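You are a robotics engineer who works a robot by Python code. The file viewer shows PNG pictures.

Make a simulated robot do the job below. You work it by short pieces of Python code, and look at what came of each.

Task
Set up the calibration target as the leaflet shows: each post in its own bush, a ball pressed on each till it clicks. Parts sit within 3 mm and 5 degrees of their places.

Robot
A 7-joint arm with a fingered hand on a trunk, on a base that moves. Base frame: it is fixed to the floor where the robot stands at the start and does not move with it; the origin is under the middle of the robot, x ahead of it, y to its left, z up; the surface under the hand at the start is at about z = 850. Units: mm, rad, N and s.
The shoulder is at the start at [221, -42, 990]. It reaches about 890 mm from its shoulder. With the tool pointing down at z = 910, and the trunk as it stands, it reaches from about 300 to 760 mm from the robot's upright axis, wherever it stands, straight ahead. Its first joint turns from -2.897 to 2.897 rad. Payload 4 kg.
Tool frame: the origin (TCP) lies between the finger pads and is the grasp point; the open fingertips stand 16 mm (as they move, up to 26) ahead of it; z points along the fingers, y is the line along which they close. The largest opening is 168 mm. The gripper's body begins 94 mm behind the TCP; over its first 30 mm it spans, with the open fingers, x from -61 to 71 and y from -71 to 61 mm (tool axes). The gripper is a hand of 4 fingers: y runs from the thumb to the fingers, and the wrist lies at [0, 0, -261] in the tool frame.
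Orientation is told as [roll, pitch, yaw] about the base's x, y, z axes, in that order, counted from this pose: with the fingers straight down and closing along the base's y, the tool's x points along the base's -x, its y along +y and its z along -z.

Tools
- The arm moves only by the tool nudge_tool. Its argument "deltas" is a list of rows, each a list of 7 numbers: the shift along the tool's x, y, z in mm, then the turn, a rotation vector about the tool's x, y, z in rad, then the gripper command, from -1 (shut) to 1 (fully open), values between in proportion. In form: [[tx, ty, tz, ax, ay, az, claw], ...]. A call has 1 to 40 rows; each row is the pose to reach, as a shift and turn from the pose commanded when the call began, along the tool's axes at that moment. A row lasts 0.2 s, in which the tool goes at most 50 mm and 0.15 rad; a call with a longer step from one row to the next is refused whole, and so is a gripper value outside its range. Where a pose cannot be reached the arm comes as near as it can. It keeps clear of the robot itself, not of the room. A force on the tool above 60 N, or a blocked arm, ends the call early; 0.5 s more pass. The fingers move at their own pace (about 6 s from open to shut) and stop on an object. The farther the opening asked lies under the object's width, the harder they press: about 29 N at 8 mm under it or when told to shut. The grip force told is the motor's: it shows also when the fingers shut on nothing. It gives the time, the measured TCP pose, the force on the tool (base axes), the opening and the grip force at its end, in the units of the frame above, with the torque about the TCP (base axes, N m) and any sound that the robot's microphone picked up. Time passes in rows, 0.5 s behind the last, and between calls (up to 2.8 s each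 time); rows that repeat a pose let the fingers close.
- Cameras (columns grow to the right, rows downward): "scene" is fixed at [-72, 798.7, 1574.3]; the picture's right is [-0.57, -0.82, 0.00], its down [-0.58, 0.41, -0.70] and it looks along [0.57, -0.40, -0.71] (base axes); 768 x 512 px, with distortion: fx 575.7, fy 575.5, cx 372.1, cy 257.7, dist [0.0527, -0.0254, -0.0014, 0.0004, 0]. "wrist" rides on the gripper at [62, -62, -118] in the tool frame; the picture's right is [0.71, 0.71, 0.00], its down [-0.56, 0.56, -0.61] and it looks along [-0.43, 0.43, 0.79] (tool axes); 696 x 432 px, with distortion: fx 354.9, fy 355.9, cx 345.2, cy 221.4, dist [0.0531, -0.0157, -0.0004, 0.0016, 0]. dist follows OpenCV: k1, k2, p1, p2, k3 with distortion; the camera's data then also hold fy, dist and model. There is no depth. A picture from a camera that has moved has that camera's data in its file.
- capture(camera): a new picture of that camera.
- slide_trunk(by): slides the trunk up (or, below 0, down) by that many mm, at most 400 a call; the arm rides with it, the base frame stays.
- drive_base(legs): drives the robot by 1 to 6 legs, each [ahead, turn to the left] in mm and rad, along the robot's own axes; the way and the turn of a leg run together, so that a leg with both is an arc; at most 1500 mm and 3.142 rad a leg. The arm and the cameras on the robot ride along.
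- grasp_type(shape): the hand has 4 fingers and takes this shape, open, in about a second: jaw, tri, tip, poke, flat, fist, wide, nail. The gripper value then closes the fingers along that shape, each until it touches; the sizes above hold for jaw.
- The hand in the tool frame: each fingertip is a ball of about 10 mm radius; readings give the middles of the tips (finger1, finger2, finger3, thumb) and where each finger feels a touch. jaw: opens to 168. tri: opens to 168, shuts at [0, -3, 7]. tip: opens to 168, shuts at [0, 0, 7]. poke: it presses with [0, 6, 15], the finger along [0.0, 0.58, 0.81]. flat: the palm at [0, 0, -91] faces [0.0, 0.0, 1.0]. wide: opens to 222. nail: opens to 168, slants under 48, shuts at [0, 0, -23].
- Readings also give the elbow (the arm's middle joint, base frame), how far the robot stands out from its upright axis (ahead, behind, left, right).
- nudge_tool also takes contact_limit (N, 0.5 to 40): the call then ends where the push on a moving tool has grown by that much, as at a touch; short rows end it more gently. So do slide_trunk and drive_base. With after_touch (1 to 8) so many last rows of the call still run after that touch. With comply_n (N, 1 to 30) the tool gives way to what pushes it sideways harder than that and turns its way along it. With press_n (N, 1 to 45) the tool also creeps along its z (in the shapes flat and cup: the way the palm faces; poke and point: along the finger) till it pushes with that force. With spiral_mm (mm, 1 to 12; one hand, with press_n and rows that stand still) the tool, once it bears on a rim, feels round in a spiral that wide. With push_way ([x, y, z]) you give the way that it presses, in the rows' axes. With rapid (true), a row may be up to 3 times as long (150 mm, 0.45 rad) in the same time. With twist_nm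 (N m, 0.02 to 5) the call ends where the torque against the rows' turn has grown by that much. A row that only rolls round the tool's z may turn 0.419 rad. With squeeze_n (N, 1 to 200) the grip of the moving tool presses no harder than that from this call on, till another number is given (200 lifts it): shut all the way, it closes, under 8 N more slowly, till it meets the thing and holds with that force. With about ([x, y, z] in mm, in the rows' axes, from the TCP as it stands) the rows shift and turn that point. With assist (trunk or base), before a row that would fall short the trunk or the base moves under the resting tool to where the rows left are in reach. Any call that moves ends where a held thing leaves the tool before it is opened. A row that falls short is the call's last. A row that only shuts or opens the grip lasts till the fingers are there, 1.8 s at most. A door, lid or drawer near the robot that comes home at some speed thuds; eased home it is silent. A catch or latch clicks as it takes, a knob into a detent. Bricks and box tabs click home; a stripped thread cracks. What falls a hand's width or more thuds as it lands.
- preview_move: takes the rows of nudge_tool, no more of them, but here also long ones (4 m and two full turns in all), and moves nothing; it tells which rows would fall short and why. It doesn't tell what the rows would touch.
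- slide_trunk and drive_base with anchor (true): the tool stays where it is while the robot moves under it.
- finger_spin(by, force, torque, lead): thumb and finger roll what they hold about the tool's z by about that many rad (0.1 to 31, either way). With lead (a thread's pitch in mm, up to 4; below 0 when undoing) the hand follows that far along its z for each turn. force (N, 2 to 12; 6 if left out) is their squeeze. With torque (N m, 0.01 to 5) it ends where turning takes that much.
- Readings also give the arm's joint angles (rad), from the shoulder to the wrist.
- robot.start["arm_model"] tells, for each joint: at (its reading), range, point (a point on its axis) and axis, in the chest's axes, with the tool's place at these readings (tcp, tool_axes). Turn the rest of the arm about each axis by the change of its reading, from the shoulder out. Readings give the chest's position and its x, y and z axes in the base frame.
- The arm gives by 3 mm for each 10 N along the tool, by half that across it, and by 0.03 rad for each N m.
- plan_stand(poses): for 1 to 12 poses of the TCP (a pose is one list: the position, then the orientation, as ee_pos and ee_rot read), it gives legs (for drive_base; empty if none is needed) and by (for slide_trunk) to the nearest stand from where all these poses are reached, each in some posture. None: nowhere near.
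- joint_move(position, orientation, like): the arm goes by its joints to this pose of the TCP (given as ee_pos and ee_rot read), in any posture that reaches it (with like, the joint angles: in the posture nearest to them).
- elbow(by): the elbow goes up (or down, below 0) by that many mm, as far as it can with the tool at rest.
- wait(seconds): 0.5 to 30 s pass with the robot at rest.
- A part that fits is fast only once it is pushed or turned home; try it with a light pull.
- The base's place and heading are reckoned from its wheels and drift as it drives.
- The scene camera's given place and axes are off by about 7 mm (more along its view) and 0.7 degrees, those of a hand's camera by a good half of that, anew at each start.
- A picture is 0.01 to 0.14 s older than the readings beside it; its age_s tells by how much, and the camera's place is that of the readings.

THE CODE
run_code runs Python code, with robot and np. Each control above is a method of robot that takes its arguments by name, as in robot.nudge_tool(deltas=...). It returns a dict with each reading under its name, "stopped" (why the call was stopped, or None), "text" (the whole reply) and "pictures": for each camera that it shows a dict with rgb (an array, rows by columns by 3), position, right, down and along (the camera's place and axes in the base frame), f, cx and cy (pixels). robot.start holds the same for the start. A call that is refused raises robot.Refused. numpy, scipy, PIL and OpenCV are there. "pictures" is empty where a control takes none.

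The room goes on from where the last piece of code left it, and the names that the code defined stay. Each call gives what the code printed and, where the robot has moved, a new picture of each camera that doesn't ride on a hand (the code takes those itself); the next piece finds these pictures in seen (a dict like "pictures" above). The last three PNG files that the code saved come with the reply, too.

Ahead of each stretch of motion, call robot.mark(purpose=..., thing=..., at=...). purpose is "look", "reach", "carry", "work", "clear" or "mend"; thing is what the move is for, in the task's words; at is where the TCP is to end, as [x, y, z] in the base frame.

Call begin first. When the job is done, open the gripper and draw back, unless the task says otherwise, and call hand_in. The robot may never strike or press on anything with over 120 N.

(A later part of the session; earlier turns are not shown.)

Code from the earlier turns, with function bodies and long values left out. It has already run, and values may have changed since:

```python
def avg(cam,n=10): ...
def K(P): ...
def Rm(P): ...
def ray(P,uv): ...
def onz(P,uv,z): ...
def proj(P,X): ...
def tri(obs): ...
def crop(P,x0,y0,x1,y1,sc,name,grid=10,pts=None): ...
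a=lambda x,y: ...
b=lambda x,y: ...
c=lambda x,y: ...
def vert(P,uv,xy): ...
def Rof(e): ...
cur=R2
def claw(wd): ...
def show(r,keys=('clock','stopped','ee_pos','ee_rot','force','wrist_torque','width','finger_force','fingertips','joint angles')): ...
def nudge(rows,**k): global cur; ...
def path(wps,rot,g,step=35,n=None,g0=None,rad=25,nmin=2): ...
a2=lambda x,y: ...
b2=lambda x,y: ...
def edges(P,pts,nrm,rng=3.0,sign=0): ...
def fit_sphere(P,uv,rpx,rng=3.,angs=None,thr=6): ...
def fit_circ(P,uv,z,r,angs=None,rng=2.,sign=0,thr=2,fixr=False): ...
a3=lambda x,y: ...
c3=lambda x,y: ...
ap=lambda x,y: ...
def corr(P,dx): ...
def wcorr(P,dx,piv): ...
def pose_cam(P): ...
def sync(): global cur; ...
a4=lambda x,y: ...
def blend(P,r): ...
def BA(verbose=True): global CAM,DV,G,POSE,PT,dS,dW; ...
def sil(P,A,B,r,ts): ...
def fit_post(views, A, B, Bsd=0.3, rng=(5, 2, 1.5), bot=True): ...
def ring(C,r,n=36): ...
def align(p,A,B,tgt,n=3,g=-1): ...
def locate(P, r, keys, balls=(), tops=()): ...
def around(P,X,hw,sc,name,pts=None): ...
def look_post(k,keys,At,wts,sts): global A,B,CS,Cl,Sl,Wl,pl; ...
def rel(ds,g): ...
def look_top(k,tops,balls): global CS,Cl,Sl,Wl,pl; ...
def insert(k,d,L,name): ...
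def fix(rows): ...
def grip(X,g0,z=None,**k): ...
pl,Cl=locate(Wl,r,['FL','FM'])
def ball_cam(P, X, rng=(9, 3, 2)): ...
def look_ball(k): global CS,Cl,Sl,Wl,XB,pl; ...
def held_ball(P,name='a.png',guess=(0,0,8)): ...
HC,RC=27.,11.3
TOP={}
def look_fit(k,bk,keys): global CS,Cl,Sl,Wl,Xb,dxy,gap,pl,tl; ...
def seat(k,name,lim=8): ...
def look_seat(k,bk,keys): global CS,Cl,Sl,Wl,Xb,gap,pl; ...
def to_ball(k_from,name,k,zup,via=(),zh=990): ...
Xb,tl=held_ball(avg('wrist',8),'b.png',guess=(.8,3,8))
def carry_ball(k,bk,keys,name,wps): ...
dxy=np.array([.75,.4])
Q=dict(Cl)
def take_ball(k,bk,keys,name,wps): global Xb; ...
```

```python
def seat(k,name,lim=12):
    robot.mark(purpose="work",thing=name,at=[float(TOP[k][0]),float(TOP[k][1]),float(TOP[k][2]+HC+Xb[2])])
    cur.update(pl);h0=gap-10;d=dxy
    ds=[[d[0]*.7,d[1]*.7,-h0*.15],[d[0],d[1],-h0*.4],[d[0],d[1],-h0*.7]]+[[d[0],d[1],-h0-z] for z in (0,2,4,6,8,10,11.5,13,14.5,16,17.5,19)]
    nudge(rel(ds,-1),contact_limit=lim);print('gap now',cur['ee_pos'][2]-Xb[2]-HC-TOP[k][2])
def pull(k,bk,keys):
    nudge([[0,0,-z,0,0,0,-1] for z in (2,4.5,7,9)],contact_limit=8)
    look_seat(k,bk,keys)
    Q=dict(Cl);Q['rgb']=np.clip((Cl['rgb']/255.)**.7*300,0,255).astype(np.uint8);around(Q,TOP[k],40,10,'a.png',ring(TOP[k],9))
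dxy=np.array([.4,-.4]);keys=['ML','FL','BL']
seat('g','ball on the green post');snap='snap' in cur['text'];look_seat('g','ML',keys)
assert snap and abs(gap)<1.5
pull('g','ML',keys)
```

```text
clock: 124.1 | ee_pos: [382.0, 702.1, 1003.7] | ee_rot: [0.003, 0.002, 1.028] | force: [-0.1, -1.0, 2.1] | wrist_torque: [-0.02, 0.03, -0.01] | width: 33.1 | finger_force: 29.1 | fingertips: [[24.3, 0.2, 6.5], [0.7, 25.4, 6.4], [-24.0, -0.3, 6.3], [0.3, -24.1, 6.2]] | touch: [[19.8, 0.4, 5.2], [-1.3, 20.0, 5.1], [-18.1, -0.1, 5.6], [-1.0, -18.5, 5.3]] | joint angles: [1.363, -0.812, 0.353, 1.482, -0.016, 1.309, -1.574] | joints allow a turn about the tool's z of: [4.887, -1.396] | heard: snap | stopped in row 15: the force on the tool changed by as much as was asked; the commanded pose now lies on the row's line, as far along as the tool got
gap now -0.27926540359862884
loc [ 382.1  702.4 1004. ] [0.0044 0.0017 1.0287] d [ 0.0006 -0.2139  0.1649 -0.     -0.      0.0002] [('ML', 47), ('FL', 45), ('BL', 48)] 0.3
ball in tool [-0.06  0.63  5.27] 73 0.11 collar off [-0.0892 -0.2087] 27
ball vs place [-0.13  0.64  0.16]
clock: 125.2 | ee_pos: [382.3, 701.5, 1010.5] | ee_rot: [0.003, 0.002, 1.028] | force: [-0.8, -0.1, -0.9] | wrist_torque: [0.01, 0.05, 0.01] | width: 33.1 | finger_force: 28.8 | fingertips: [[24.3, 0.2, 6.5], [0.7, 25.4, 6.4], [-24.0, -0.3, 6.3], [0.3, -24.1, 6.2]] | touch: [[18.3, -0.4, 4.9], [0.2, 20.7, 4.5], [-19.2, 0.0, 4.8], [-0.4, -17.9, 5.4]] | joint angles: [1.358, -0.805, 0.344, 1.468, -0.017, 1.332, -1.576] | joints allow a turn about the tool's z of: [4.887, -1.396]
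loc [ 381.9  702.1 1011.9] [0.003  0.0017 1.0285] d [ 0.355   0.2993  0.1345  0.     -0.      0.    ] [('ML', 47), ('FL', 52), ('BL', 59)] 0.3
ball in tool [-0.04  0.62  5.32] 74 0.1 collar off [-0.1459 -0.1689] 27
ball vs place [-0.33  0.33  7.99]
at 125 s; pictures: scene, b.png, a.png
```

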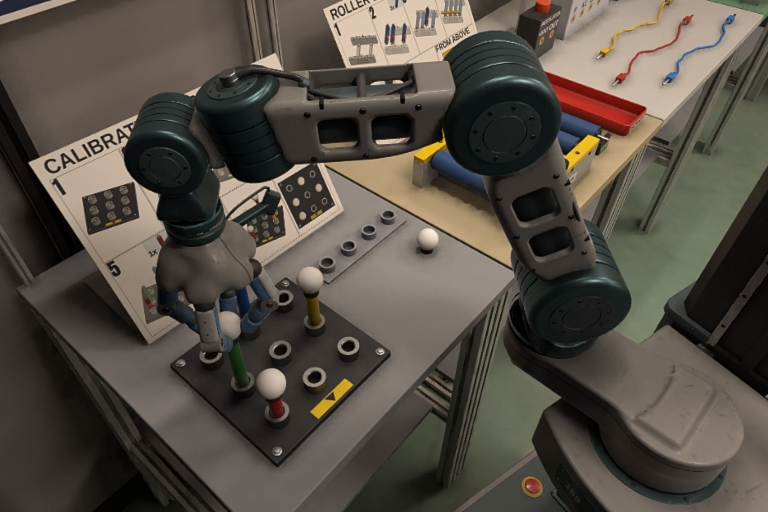

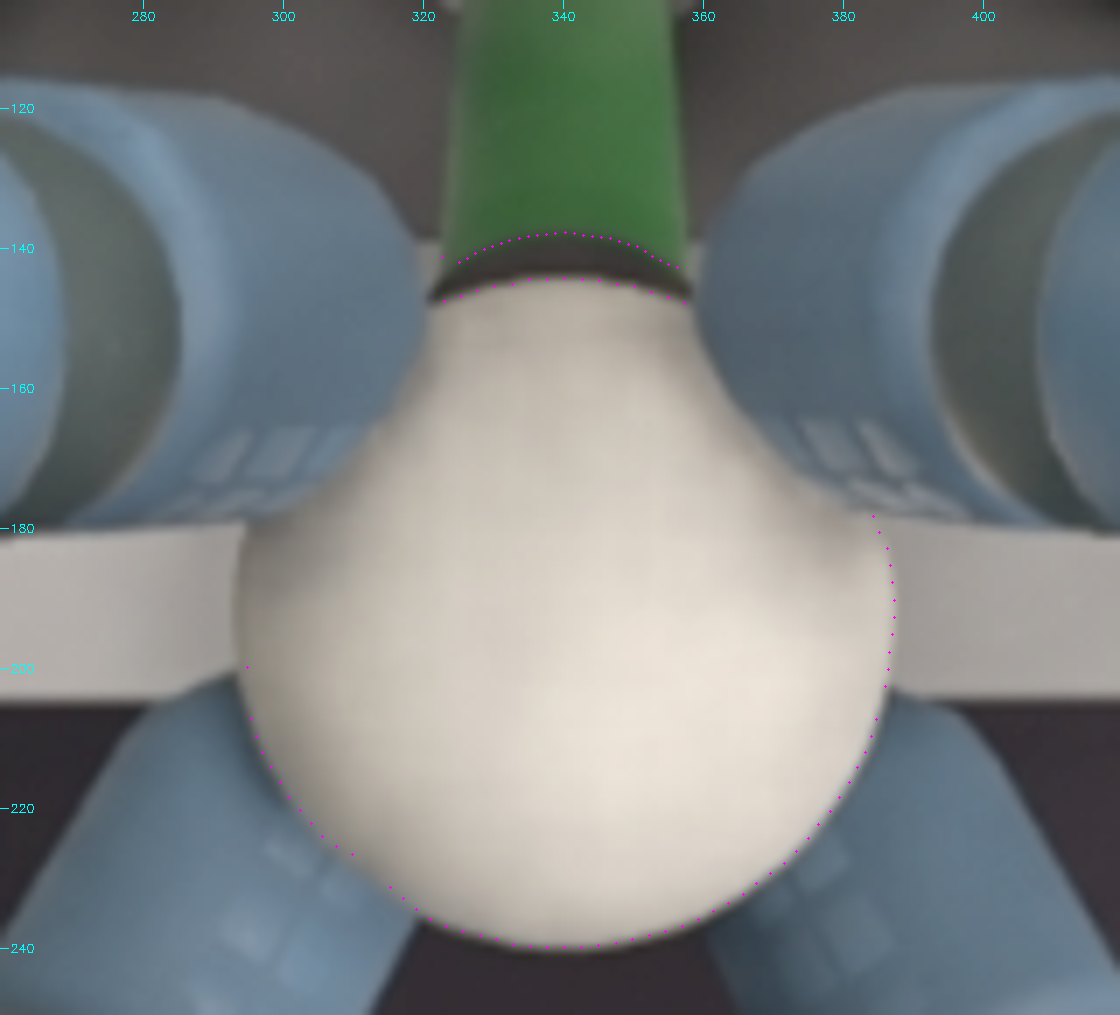

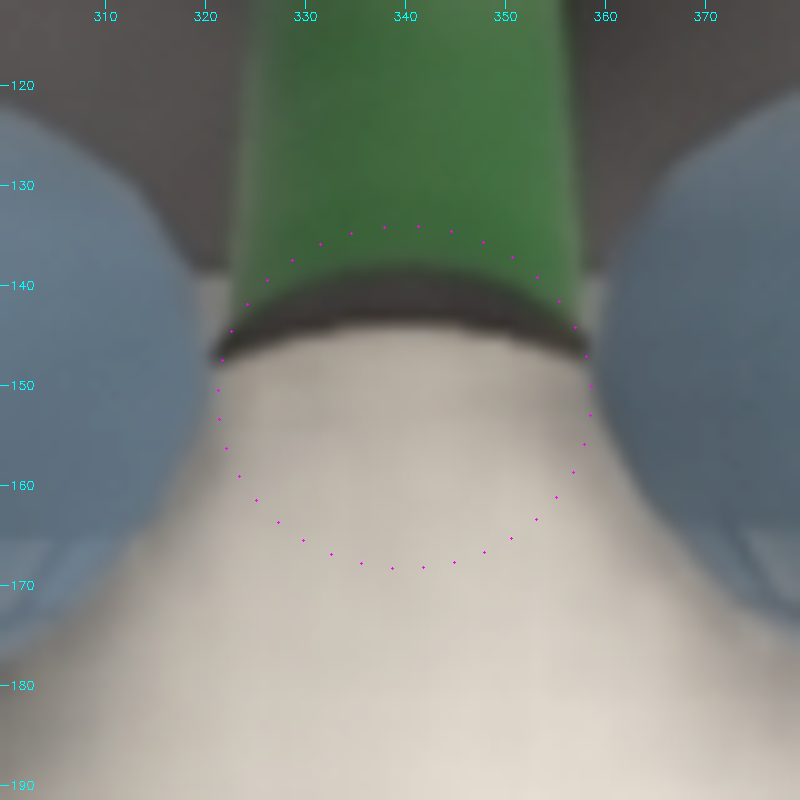

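```python
nudge([[0,0,z,0,0,0,-1] for z in (3,6,8.5,10.5,12,13.5,15,16.5,18)],contact_limit=12)
look_seat('g','ML',keys)
assert abs(gap)<1.2 and cur['stopped']
to_ball('g','ball on the green post','b1',1062,via=[[425,490,1040]],zh=945)
```

```text
clock: 127.2 | ee_pos: [383.1, 701.4, 1003.6] | ee_rot: [0.005, 0.004, 1.028] | force: [-1.2, 0.5, 2.1] | wrist_torque: [-0.08, 0.08, -0.02] | width: 33.1 | finger_force: 29.2 | fingertips: [[24.3, 0.2, 6.5], [0.7, 25.4, 6.4], [-24.0, -0.3, 6.3], [0.3, -24.1, 6.2]] | touch: [[18.7, 0.4, 4.5], [0.5, 20.3, 5.1], [-19.3, 0.2, 5.0], [-0.4, -18.1, 5.1]] | joint angles: [1.358, -0.803, 0.353, 1.482, -0.017, 1.309, -1.576] | joints allow a turn about the tool's z of: [4.887, -1.396] | stopped in row 7: the force on the tool changed by as much as was asked; the commanded pose now lies on the row's line, as far along as the tool got
loc [ 382.9  702.7 1004.1] [0.0055 0.0039 1.0292] d [-0.4641  0.5525 -0.282   0.0001  0.      0.0003] [('ML', 47), ('FL', 45), ('BL', 49)] 0.31
ball in tool [-0.06  0.64  5.29] 73 0.09 collar off [ 0.0105 -0.131 ] 27
ball vs place [0.63 0.96 0.27]
clock: 128.7 | ee_pos: [382.5, 701.8, 1002.3] | ee_rot: [0.003, 0.002, 1.028] | force: [0.0, -0.4, -0.1] | mean force: [-0.02, -0.32, 0.8] | wrist_torque: [0.0, 0.01, 0.02] | width: 58.2 | finger_force: 0.1 | fingertips: [[38.2, -0.5, 5.8], [0.1, 37.9, 6.1], [-38.4, -0.2, 7.1], [0.1, -38.9, 7.1]] | joint angles: [1.361, -0.808, 0.349, 1.492, -0.014, 1.302, -1.578] | joints allow a turn about the tool's z of: [4.887, -1.396]
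clock: 132.9 | ee_pos: [463.4, 308.1, 885.1] | ee_rot: [0.003, 0.002, 1.028] | force: [-0.2, 0.6, 0.1] | wrist_torque: [0.0, -0.01, 0.01] | width: 58.2 | finger_force: 0.0 | fingertips: [[38.2, -0.5, 5.8], [0.1, 37.9, 6.1], [-38.4, -0.2, 7.1], [0.1, -38.9, 7.1]] | joint angles: [2.075, -0.726, 0.225, 2.115, -0.002, 0.806, -2.386] | joints allow a turn about the tool's z of: [5.76, -0.524]
pose [463.9 308.9 885.6] [0.0031 0.0017 1.0275] ball by size [-0.6  0.9 -9.8] by height [-0.5  0.4 -9.1] model [-0.5  0.5 -9.1] 117 0.18
at 133 s; pictures: scene, a.png, b.png
```

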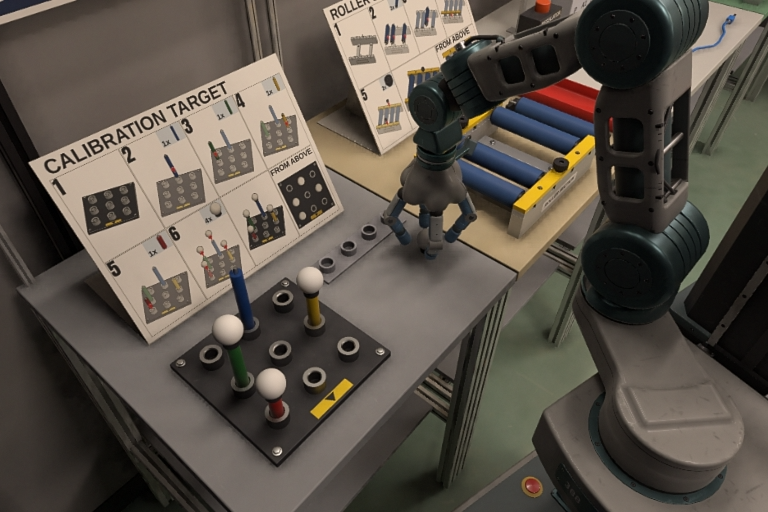

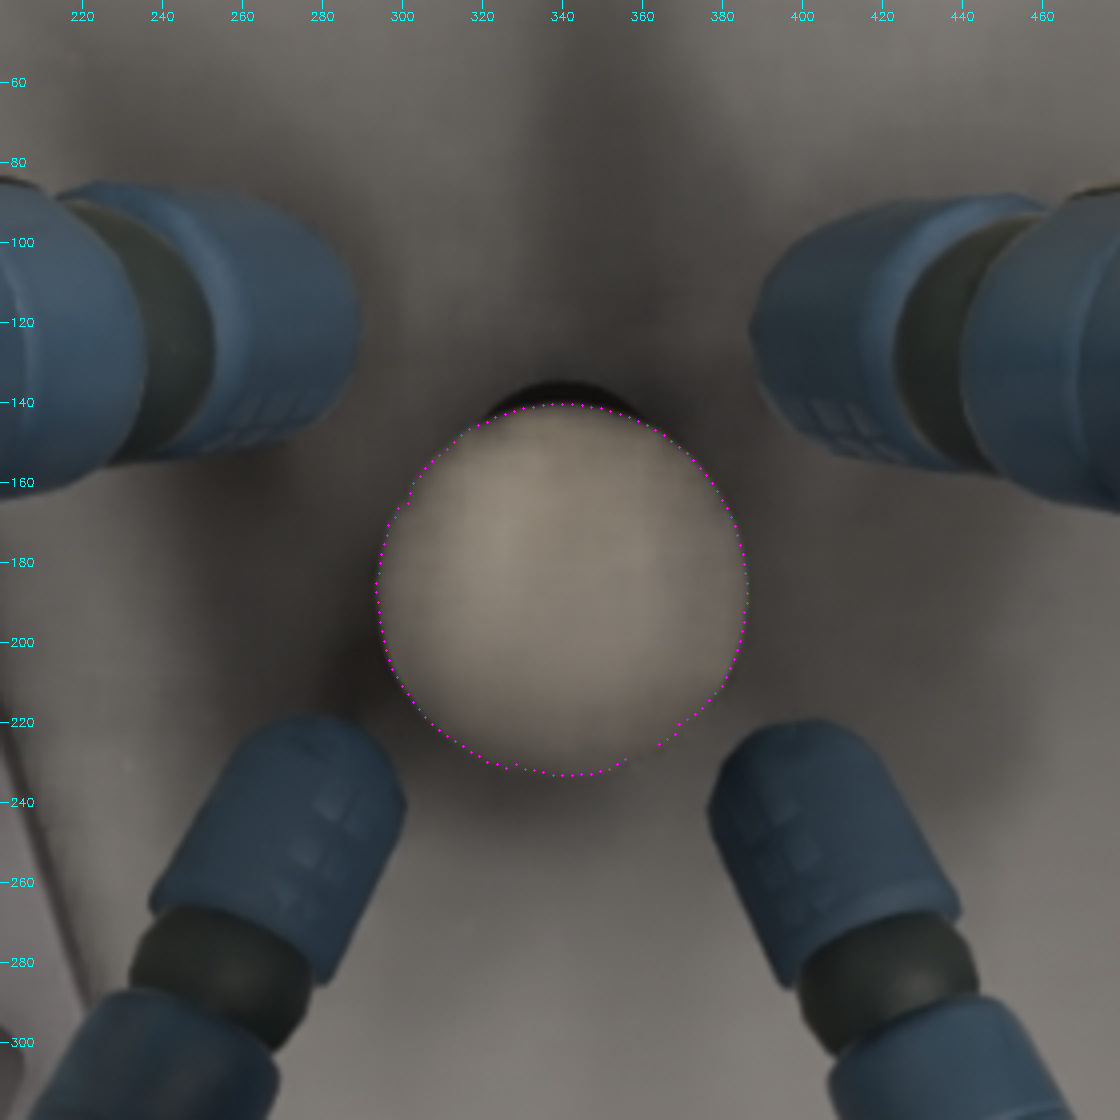

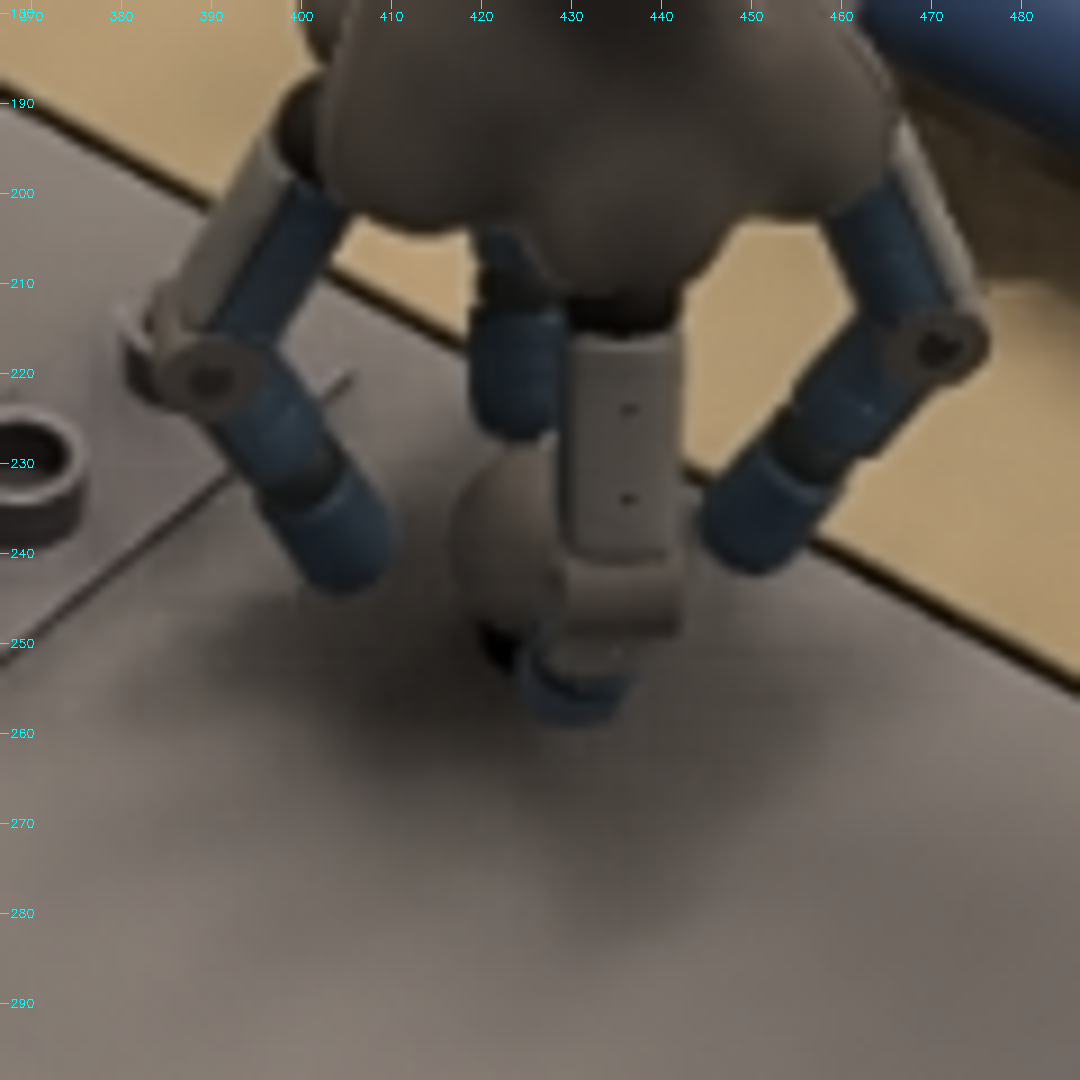

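```python
keys=['BM','MM','FM']
take_ball('b','BM',keys,'ball for the blue post',[945,[466,500,1062],1070])
```

```text
clock: 135.2 | ee_pos: [464.1, 308.7, 882.8] | ee_rot: [0.003, 0.002, 1.028] | force: [0.7, 0.8, 0.4] | mean force: [-0.07, 0.12, 0.15] | wrist_torque: [0.01, -0.01, -0.01] | width: 34.3 | finger_force: 4.4 | fingertips: [[26.7, 1.1, 5.9], [0.1, 28.5, 6.2], [-24.5, 0.7, 7.6], [-0.3, -24.9, 6.2]] | touch: [[20.0, 0.3, 5.0], [0.7, 19.6, 5.2], [-18.2, 0.3, 4.7], [0.0, -16.8, 4.8]] | joint angles: [2.075, -0.728, 0.225, 2.121, -0.002, 0.798, -2.384] | joints allow a turn about the tool's z of: [5.76, -0.524]
ball in tool [0.84 1.29 6.84] 72 0.09 collar off [ 0.0488 -0.2334] 27
clock: 139.1 | ee_pos: [467.7, 651.9, 1044.0] | ee_rot: [0.003, 0.004, 1.028] | force: [0.0, 0.4, 0.0] | wrist_torque: [0.01, 0.01, -0.03] | width: 34.7 | finger_force: 20.6 | fingertips: [[26.6, 0.0, 4.7], [0.5, 26.6, 6.0], [-23.9, 0.2, 5.6], [-0.2, -23.1, 4.8]] | touch: [[20.8, 0.0, 5.0], [0.1, 20.0, 5.4], [-17.9, -0.1, 5.1], [0.4, -17.2, 5.5]] | joint angles: [1.412, -0.637, 0.424, 1.239, -0.038, 1.482, -1.775] | joints allow a turn about the tool's z of: [5.061, -2.269]
loc [ 467.4  652.4 1044.8] [0.0039 0.0037 1.0289] d [-0.3516  0.1319  0.0948 -0.      0.0001 -0.0001] [('BM', 44), ('MM', 60), ('FM', 38)] 0.35
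ball in tool [0.96 1.31 5.61] 69 0.08 collar off None 1
post top vs model [-0.49  0.05  0.  ] 30 0.08 shift [ 0.84 -0.54] gap 15.6
at 139 s; pictures: scene, b.png, a.png, d.png
```

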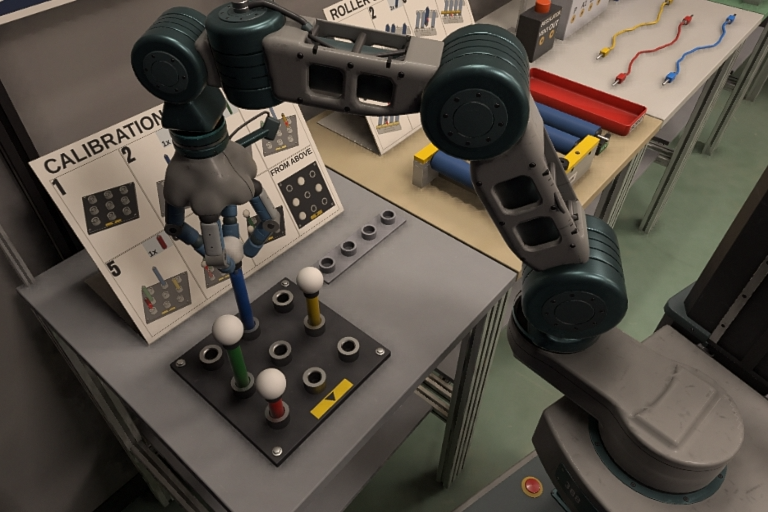

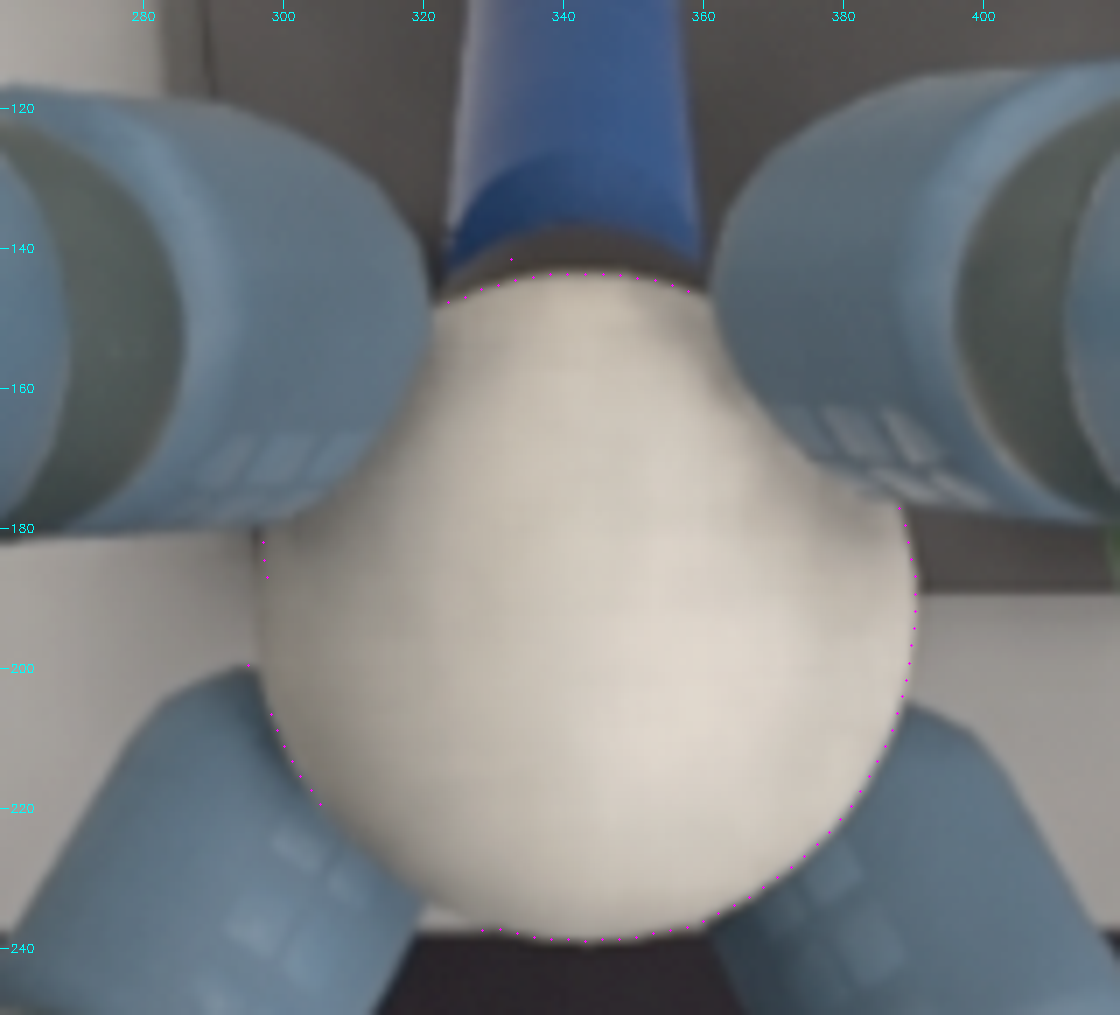

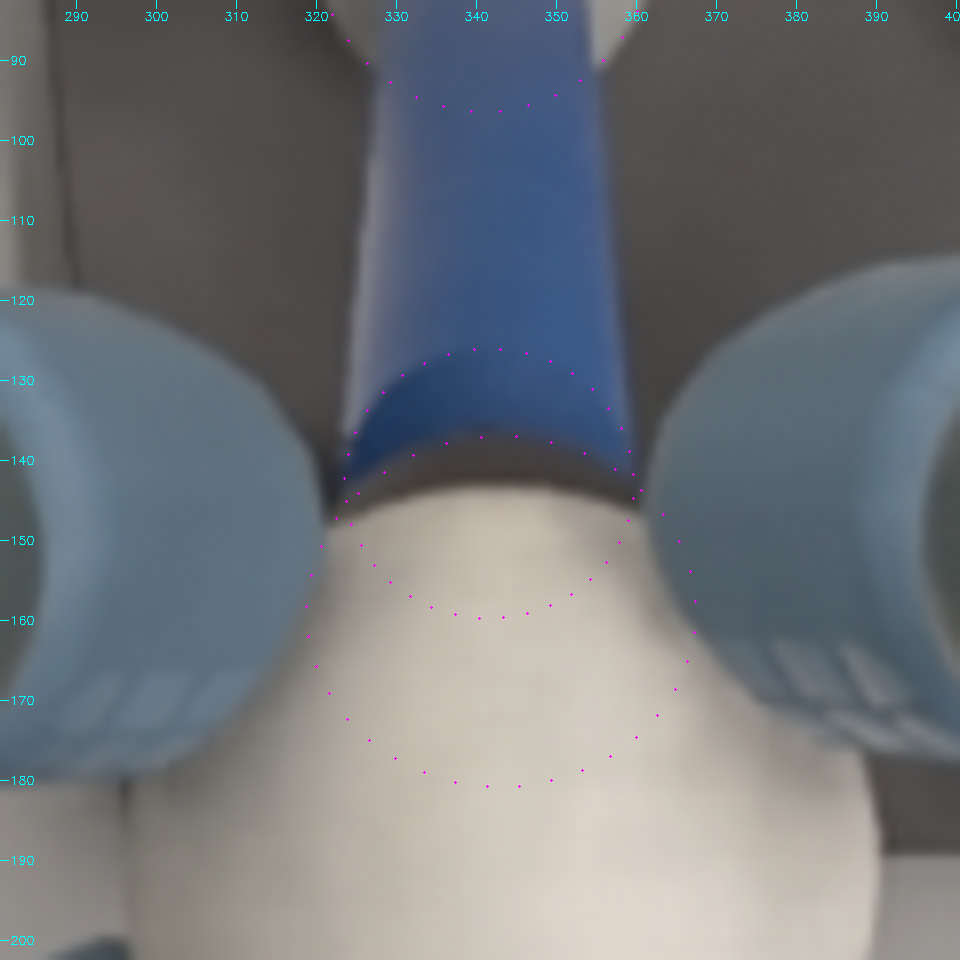

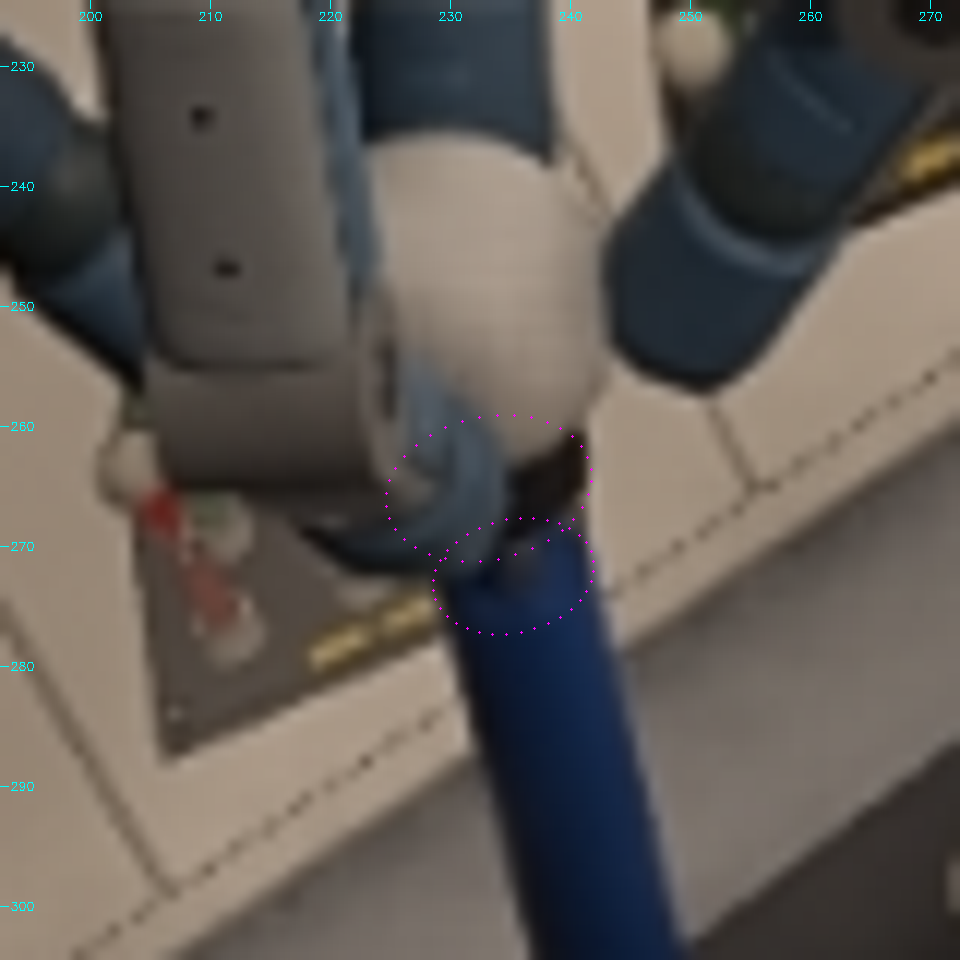

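```python
dxy=np.array([.8,-.6])
seat('b','ball on the blue post');snap='snap' in cur['text'];look_seat('b','BM',keys)
assert snap and abs(gap)<1.5
pull('b','BM',keys)
```

```text
clock: 142.7 | ee_pos: [468.7, 651.4, 1028.5] | ee_rot: [0.005, 0.0, 1.028] | force: [0.1, 1.9, 1.7] | wrist_torque: [0.06, 0.03, 0.0] | width: 34.8 | finger_force: 29.2 | fingertips: [[24.9, -0.5, 5.2], [-0.7, 25.5, 4.9], [-23.9, 0.2, 5.6], [-0.2, -23.1, 4.8]] | touch: [[19.0, 0.0, 3.9], [0.2, 19.9, 4.2], [-18.5, 0.2, 5.0], [0.0, -16.9, 4.3]] | joint angles: [1.424, -0.651, 0.426, 1.29, -0.03, 1.426, -1.782] | joints allow a turn about the tool's z of: [5.061, -2.443] | heard: snap | stopped in row 15: the force on the tool changed by as much as was asked; the commanded pose now lies on the row's line, as far along as the tool got
gap now -0.6867690044070969
loc [ 468.3  651.4 1028.6] [ 0.0047 -0.0001  1.0287] d [ 0.104  -1.1831  0.624  -0.0004  0.0002  0.0001] [('BM', 44), ('MM', 60), ('FM', 34)] 0.34
ball in tool [0.95 1.34 5.39] 72 0.14 collar off None 0
ball vs place [-0.33 -0.42 -0.31]
clock: 143.8 | ee_pos: [468.5, 650.4, 1039.5] | ee_rot: [0.003, 0.0, 1.028] | force: [-0.7, 0.4, -0.8] | wrist_torque: [0.08, 0.01, -0.02] | width: 35.3 | finger_force: 20.0 | fingertips: [[25.8, 0.2, 4.9], [-0.7, 25.5, 4.9], [-23.9, 0.2, 5.6], [-0.2, -23.1, 4.8]] | touch: [[20.8, 0.0, 4.9], [0.6, 19.9, 3.8], [-18.2, 0.4, 5.2], [-0.1, -16.9, 3.6]] | joint angles: [1.417, -0.639, 0.419, 1.269, -0.037, 1.454, -1.78] | joints allow a turn about the tool's z of: [5.061, -2.269]
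loc [ 468.4  650.8 1038.2] [ 0.0036 -0.0001  1.0285] d [ 0.0442 -0.3635 -0.874  -0.0001 -0.0002 -0.0001] [('BM', 44), ('MM', 60), ('FM', 35)] 0.34
ball in tool [1.03 1.25 5.37] 60 0.1 collar off None 0
ball vs place [-0.21 -1.1   9.23]
at 144 s; pictures: scene, b.png, a.png
```

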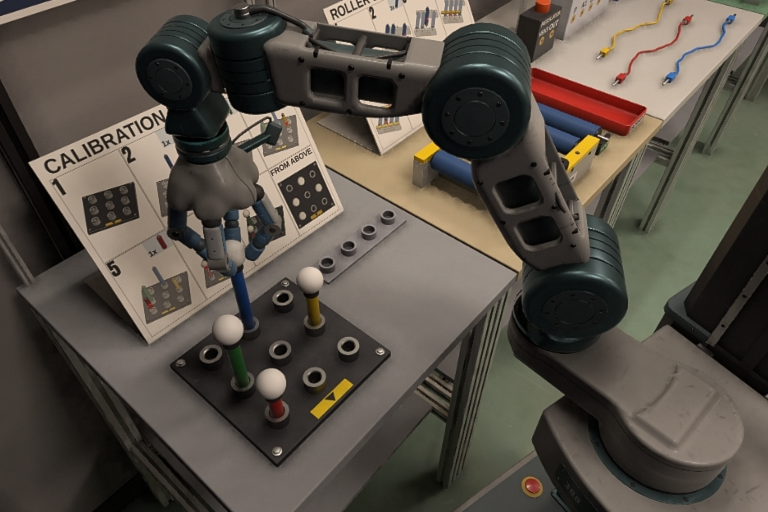

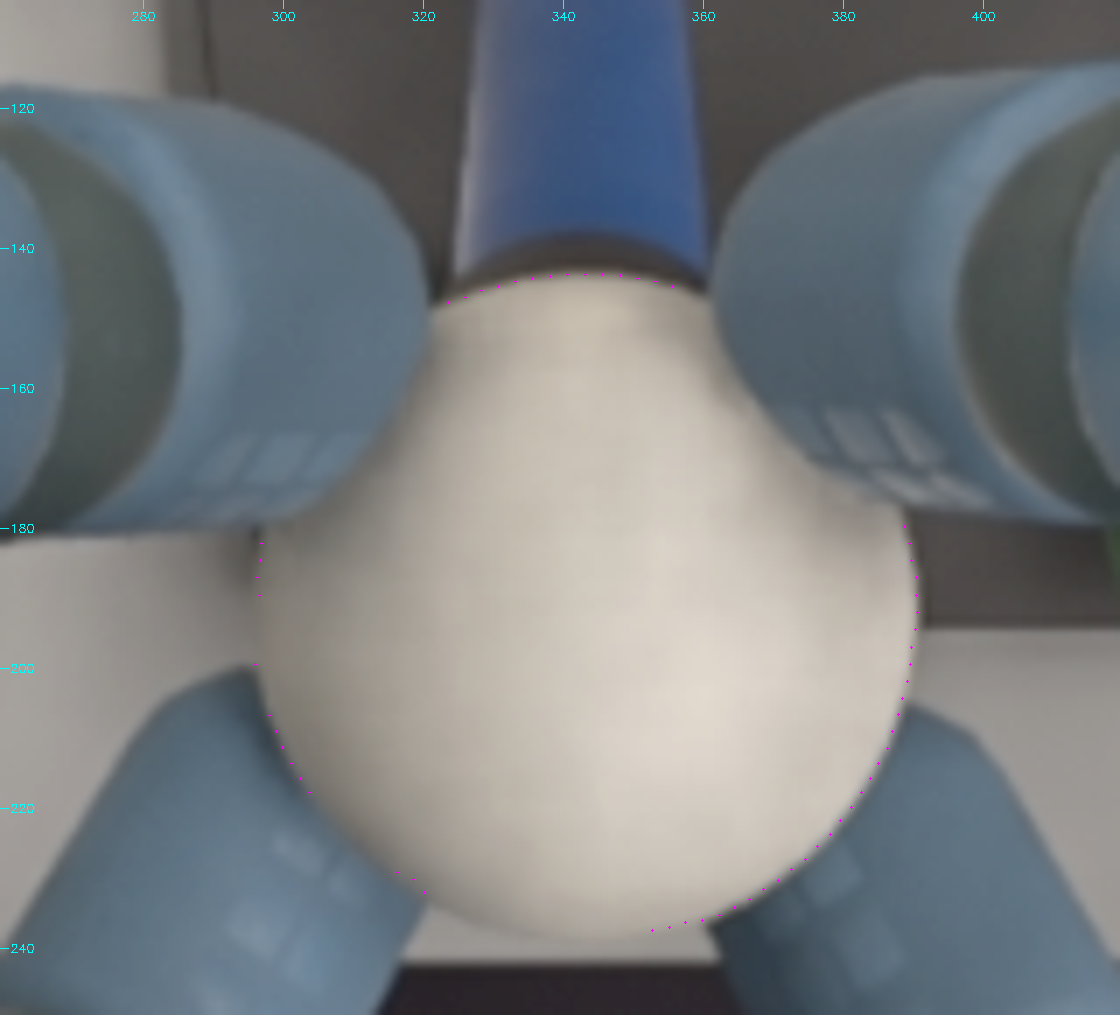

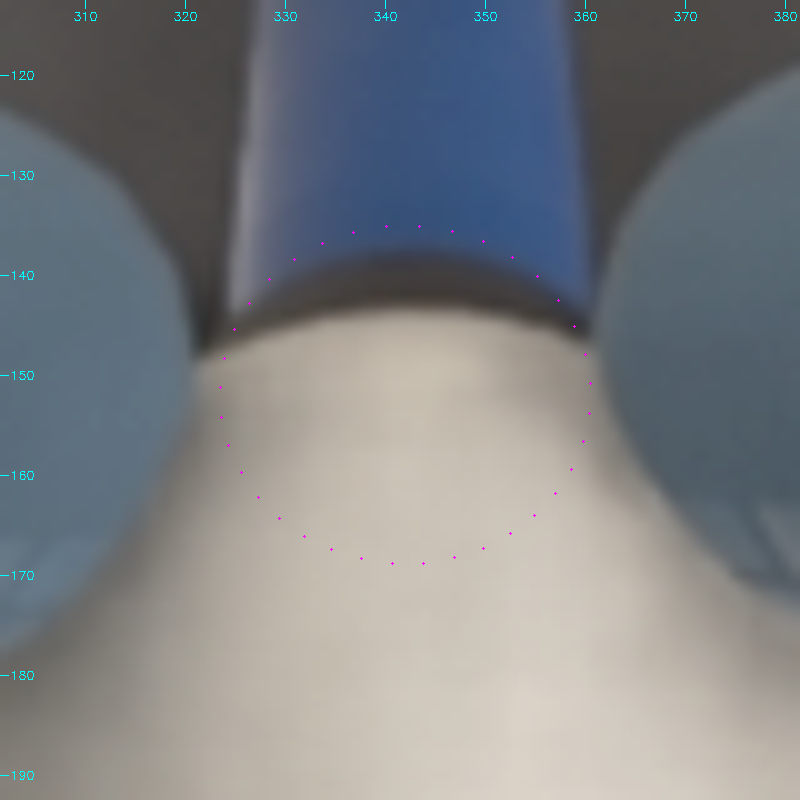

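```python
cur.update(pl)
nudge(rel([[0,.8,-z] for z in (3,6,8.5,10.5,12,13.5,15,16.5,18,19.5)],-1),contact_limit=12)
look_seat('b','BM',keys)
assert abs(gap)<1.2 and cur['stopped']
robot.mark(purpose="clear",thing="ball on the blue post",at=[430,520,1150])
nudge([[0,0,0,0,0,0,claw(58)]])
assert cur['finger_force']<2 and min(np.hypot(f[0],f[1]) for f in cur['fingertips'])>31
cur.update(pl)
nudge(path([[467,651.7,1100],[430,520,1150]],None,claw(120),step=40,rad=25))
r=dict(cur);Wf=avg('wrist',8);Sf=avg('scene',10);CF=corr(Sf,dS);CW=corr(blend(Wf,r),dW)
for k in TOP:
    X=TOP[k]+[0,0,HC];u0=proj(CF,X)[0];dd=X-CF['position'];u,al,n,e=fit_sphere(CF,u0,19*575.7/np.linalg.norm(dd)/(dd@CF['along']/np.linalg.norm(dd))**1.5,rng=2.5)
    print(k,'ball off (scene)',(onz(CF,u,X[2])-X).round(1),n,round(e,2))
crop(CF,160,225,400,470,5,'a.png',grid=20,pts=proj(CF,[TOP[k]+[0,0,HC] for k in TOP]))
crop(CW,0,0,696,432,2,'b.png',grid=0,pts=proj(CW,[TOP[k]+[0,0,HC] for k in TOP]))
```

```text
clock: 146.1 | ee_pos: [468.9, 653.1, 1027.3] | ee_rot: [0.003, 0.0, 1.028] | force: [0.4, 0.1, 2.0] | wrist_torque: [-0.02, 0.0, 0.02] | width: 35.2 | finger_force: 28.9 | fingertips: [[25.3, 0.2, 4.5], [-0.7, 25.5, 4.9], [-22.9, -0.6, 6.0], [-0.2, -23.1, 4.8]] | touch: [[20.0, -0.1, 3.5], [0.3, 20.0, 3.9], [-17.9, 0.8, 4.8], [-0.4, -16.8, 3.2]] | joint angles: [1.417, -0.642, 0.426, 1.29, -0.026, 1.426, -1.785] | joints allow a turn about the tool's z of: [5.061, -2.443] | stopped in row 9: the force on the tool changed by as much as was asked; the commanded pose now lies on the row's line, as far along as the tool got
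loc [ 468.5  651.9 1028.8] [ 0.0038 -0.0004  1.0282] d [-0.0031 -0.8977  0.7824 -0.0003  0.0002  0.0001] [('BM', 44), ('MM', 60), ('FM', 35)] 0.35
ball in tool [0.92 1.39 5.38] 72 0.17 collar off None 0
ball vs place [-0.16  0.2  -0.18]
clock: 147.1 | ee_pos: [469.0, 652.4, 1028.0] | ee_rot: [0.003, 0.002, 1.028] | force: [0.1, -0.2, 0.0] | mean force: [0.14, -0.04, 1.02] | wrist_torque: [0.0, -0.02, 0.0] | width: 58.7 | finger_force: 0.0 | fingertips: [[39.0, -0.4, 6.0], [-0.5, 39.2, 6.7], [-37.9, -0.8, 6.4], [-0.2, -39.6, 7.1]] | joint angles: [1.417, -0.644, 0.428, 1.292, -0.023, 1.426, -1.789] | joints allow a turn about the tool's z of: [5.061, -2.443]
clock: 149.1 | ee_pos: [429.3, 521.3, 1150.1] | ee_rot: [0.004, 0.001, 1.03] | force: [0.2, -0.2, 0.2] | wrist_torque: [0.01, -0.01, 0.02] | width: 120.1 | finger_force: 0.1 | fingertips: [[68.6, 0.1, 6.6], [0.0, 69.3, 7.3], [-69.1, 0.4, 6.7], [0.8, -68.9, 7.4]] | joint angles: [1.59, -0.696, 0.065, 1.353, 0.021, 1.726, -1.953] | joints allow a turn about the tool's z of: [5.411, -1.047]
r ball off (scene) [ 0.3 -0.5 -0. ] 69 0.11
y ball off (scene) [ 0.2 -0.3  0. ] 56 0.11
g ball off (scene) [ 0.1 -1.6  0. ] 72 0.23
b ball off (scene) [ 1.8 -1.6  0. ] 61 0.23
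at 149 s; pictures: scene, a.png, b.png
```

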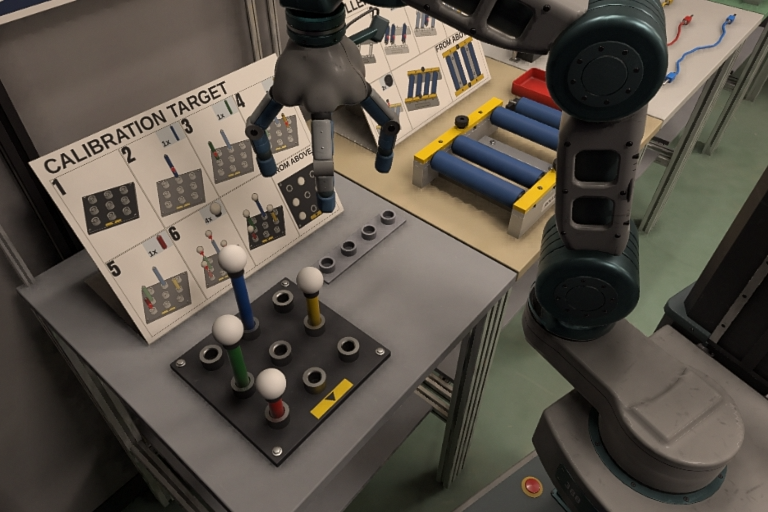

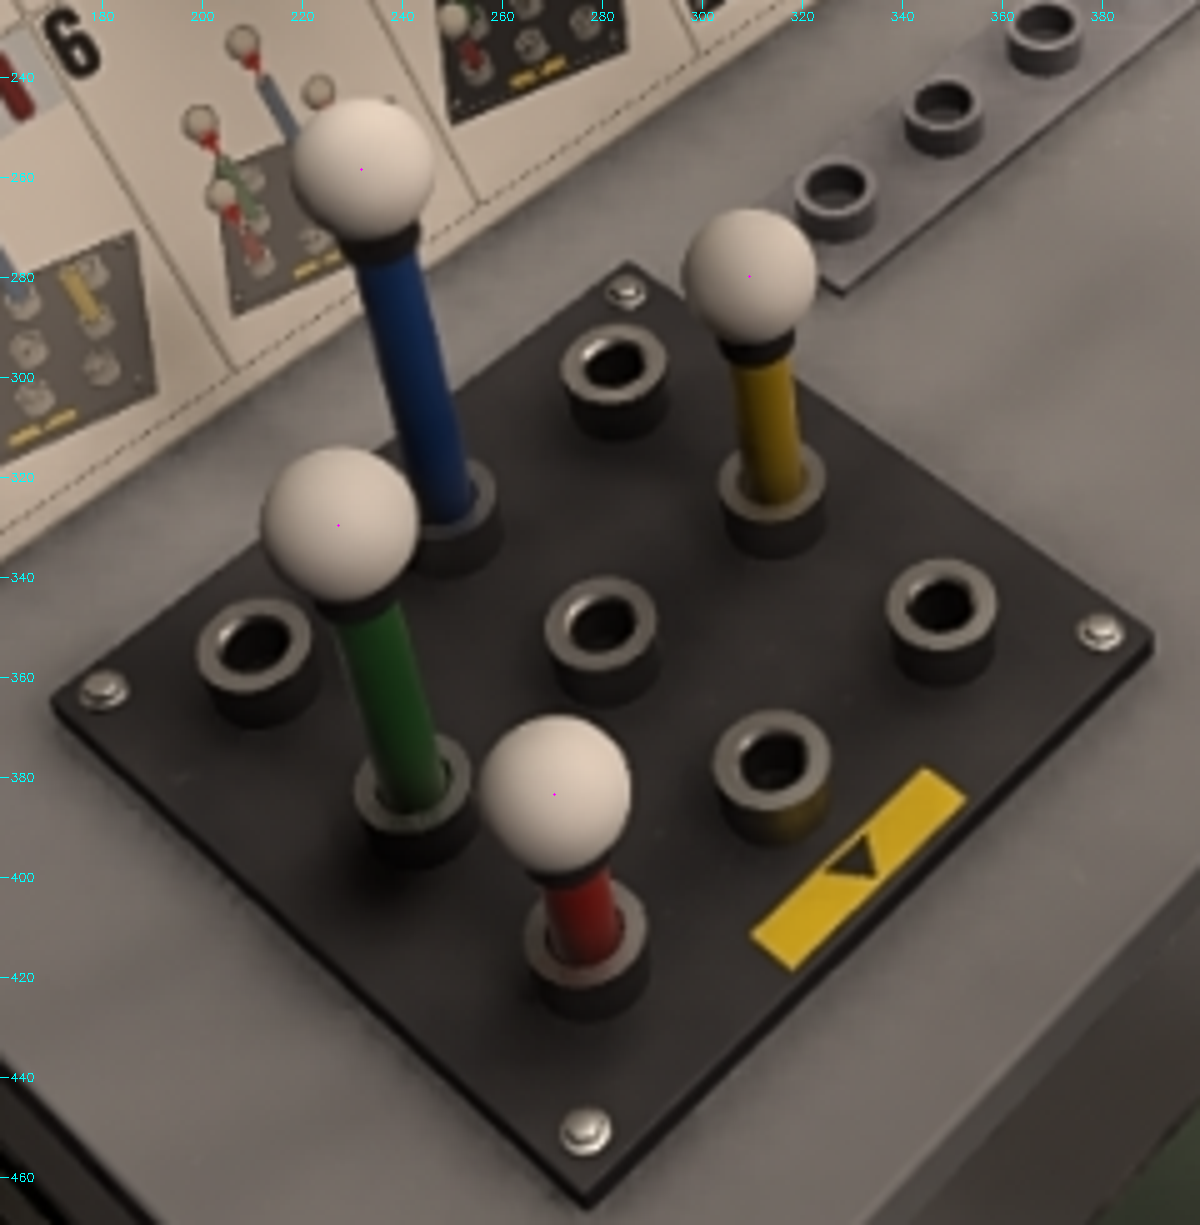

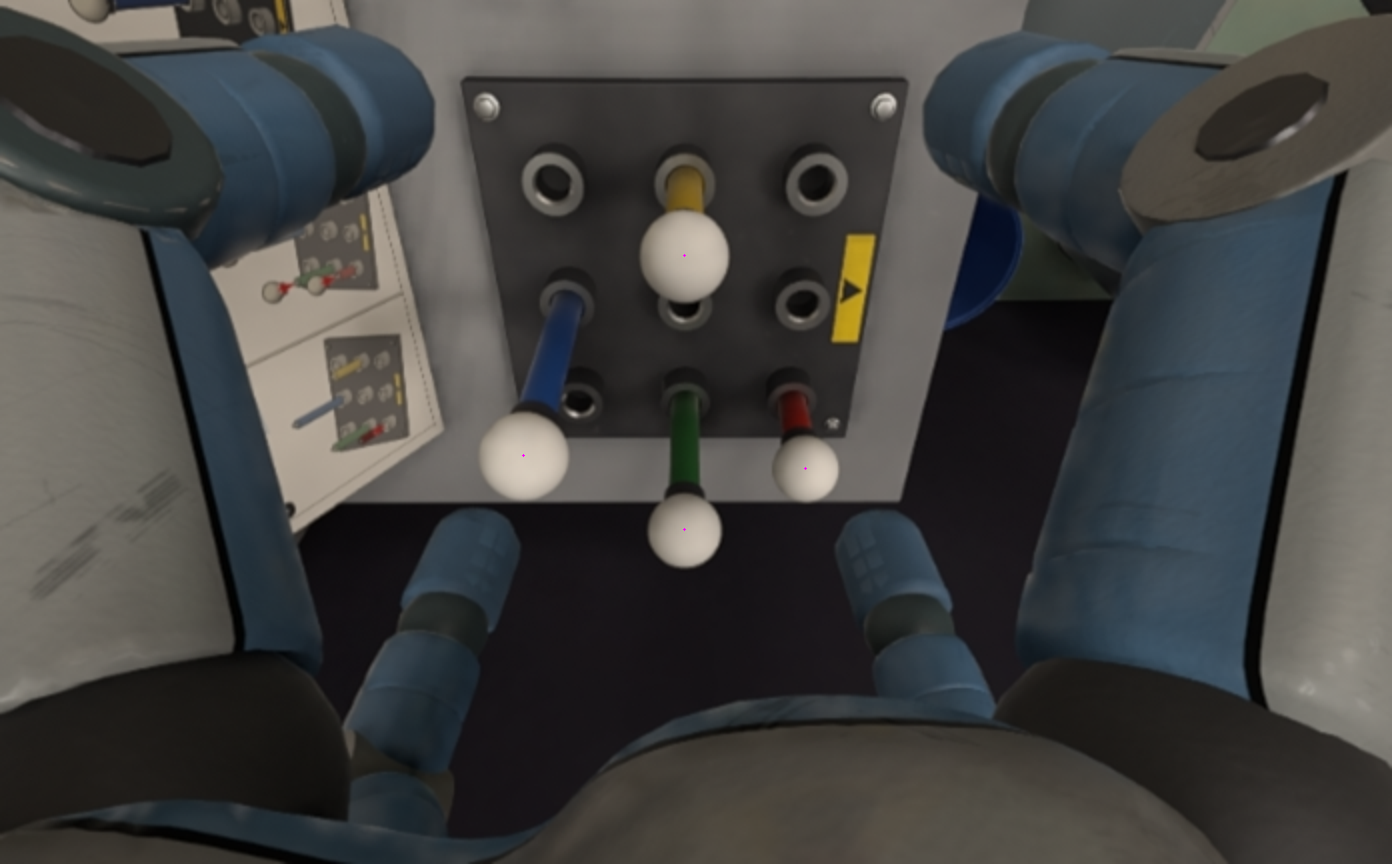

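```python
pl,Cl=locate(Wf,r,['BR','FR','FM','MR','BM'])
for k in TOP:
    X=TOP[k]+[0,0,HC];d,D,E,e=ball_cam(Cl,X,rng=(3,2));u=proj(Cl,Cl['position']+d*D)[0]
    dd=X-CF['position'];us,al,n,e2=fit_sphere(CF,proj(CF,X)[0],19*575.7/np.linalg.norm(dd)/(dd@CF['along']/np.linalg.norm(dd))**1.5,rng=2.5)
    print(k,'wrist',(onz(Cl,u,X[2])-X).round(1),'by size',(Cl['position']+d*D-X).round(1),'both',(tri([(Cl,u),(CF,us)])[0]-X).round(1),len(E),round(e,2))
```

```text
loc [ 429.   520.9 1150. ] [0.0033 0.0007 1.03  ] d [ 0.3483 -0.6988  0.0003 -0.0003 -0.0003  0.0004] [('BR', 60), ('FR', 60), ('FM', 60), ('MR', 48), ('BM', 44)] 0.51
r wrist [0.6 0.1 0. ] by size [ 2.  -2.3  3.2] both [ 0.5 -0.3  0.1] 83 0.09
y wrist [ 0.1 -0.2  0. ] by size [ 0.2 -0.4  0.5] both [ 0.1 -0.3  0.1] 120 0.08
g wrist [ 0.2 -0.1  0. ] by size [ 0.8 -2.3  2.3] both [ 0.1 -1.2  0.6] 119 0.08
b wrist [-0.1 -0.7  0. ] by size [ 0.1  1.9 -3.1] both [ 0.1 -1.4  1.3] 115 0.13
at 149 s; pictures: none, as the robot has not moved
```

Request:
hand_in()

```text
Handed in.
```

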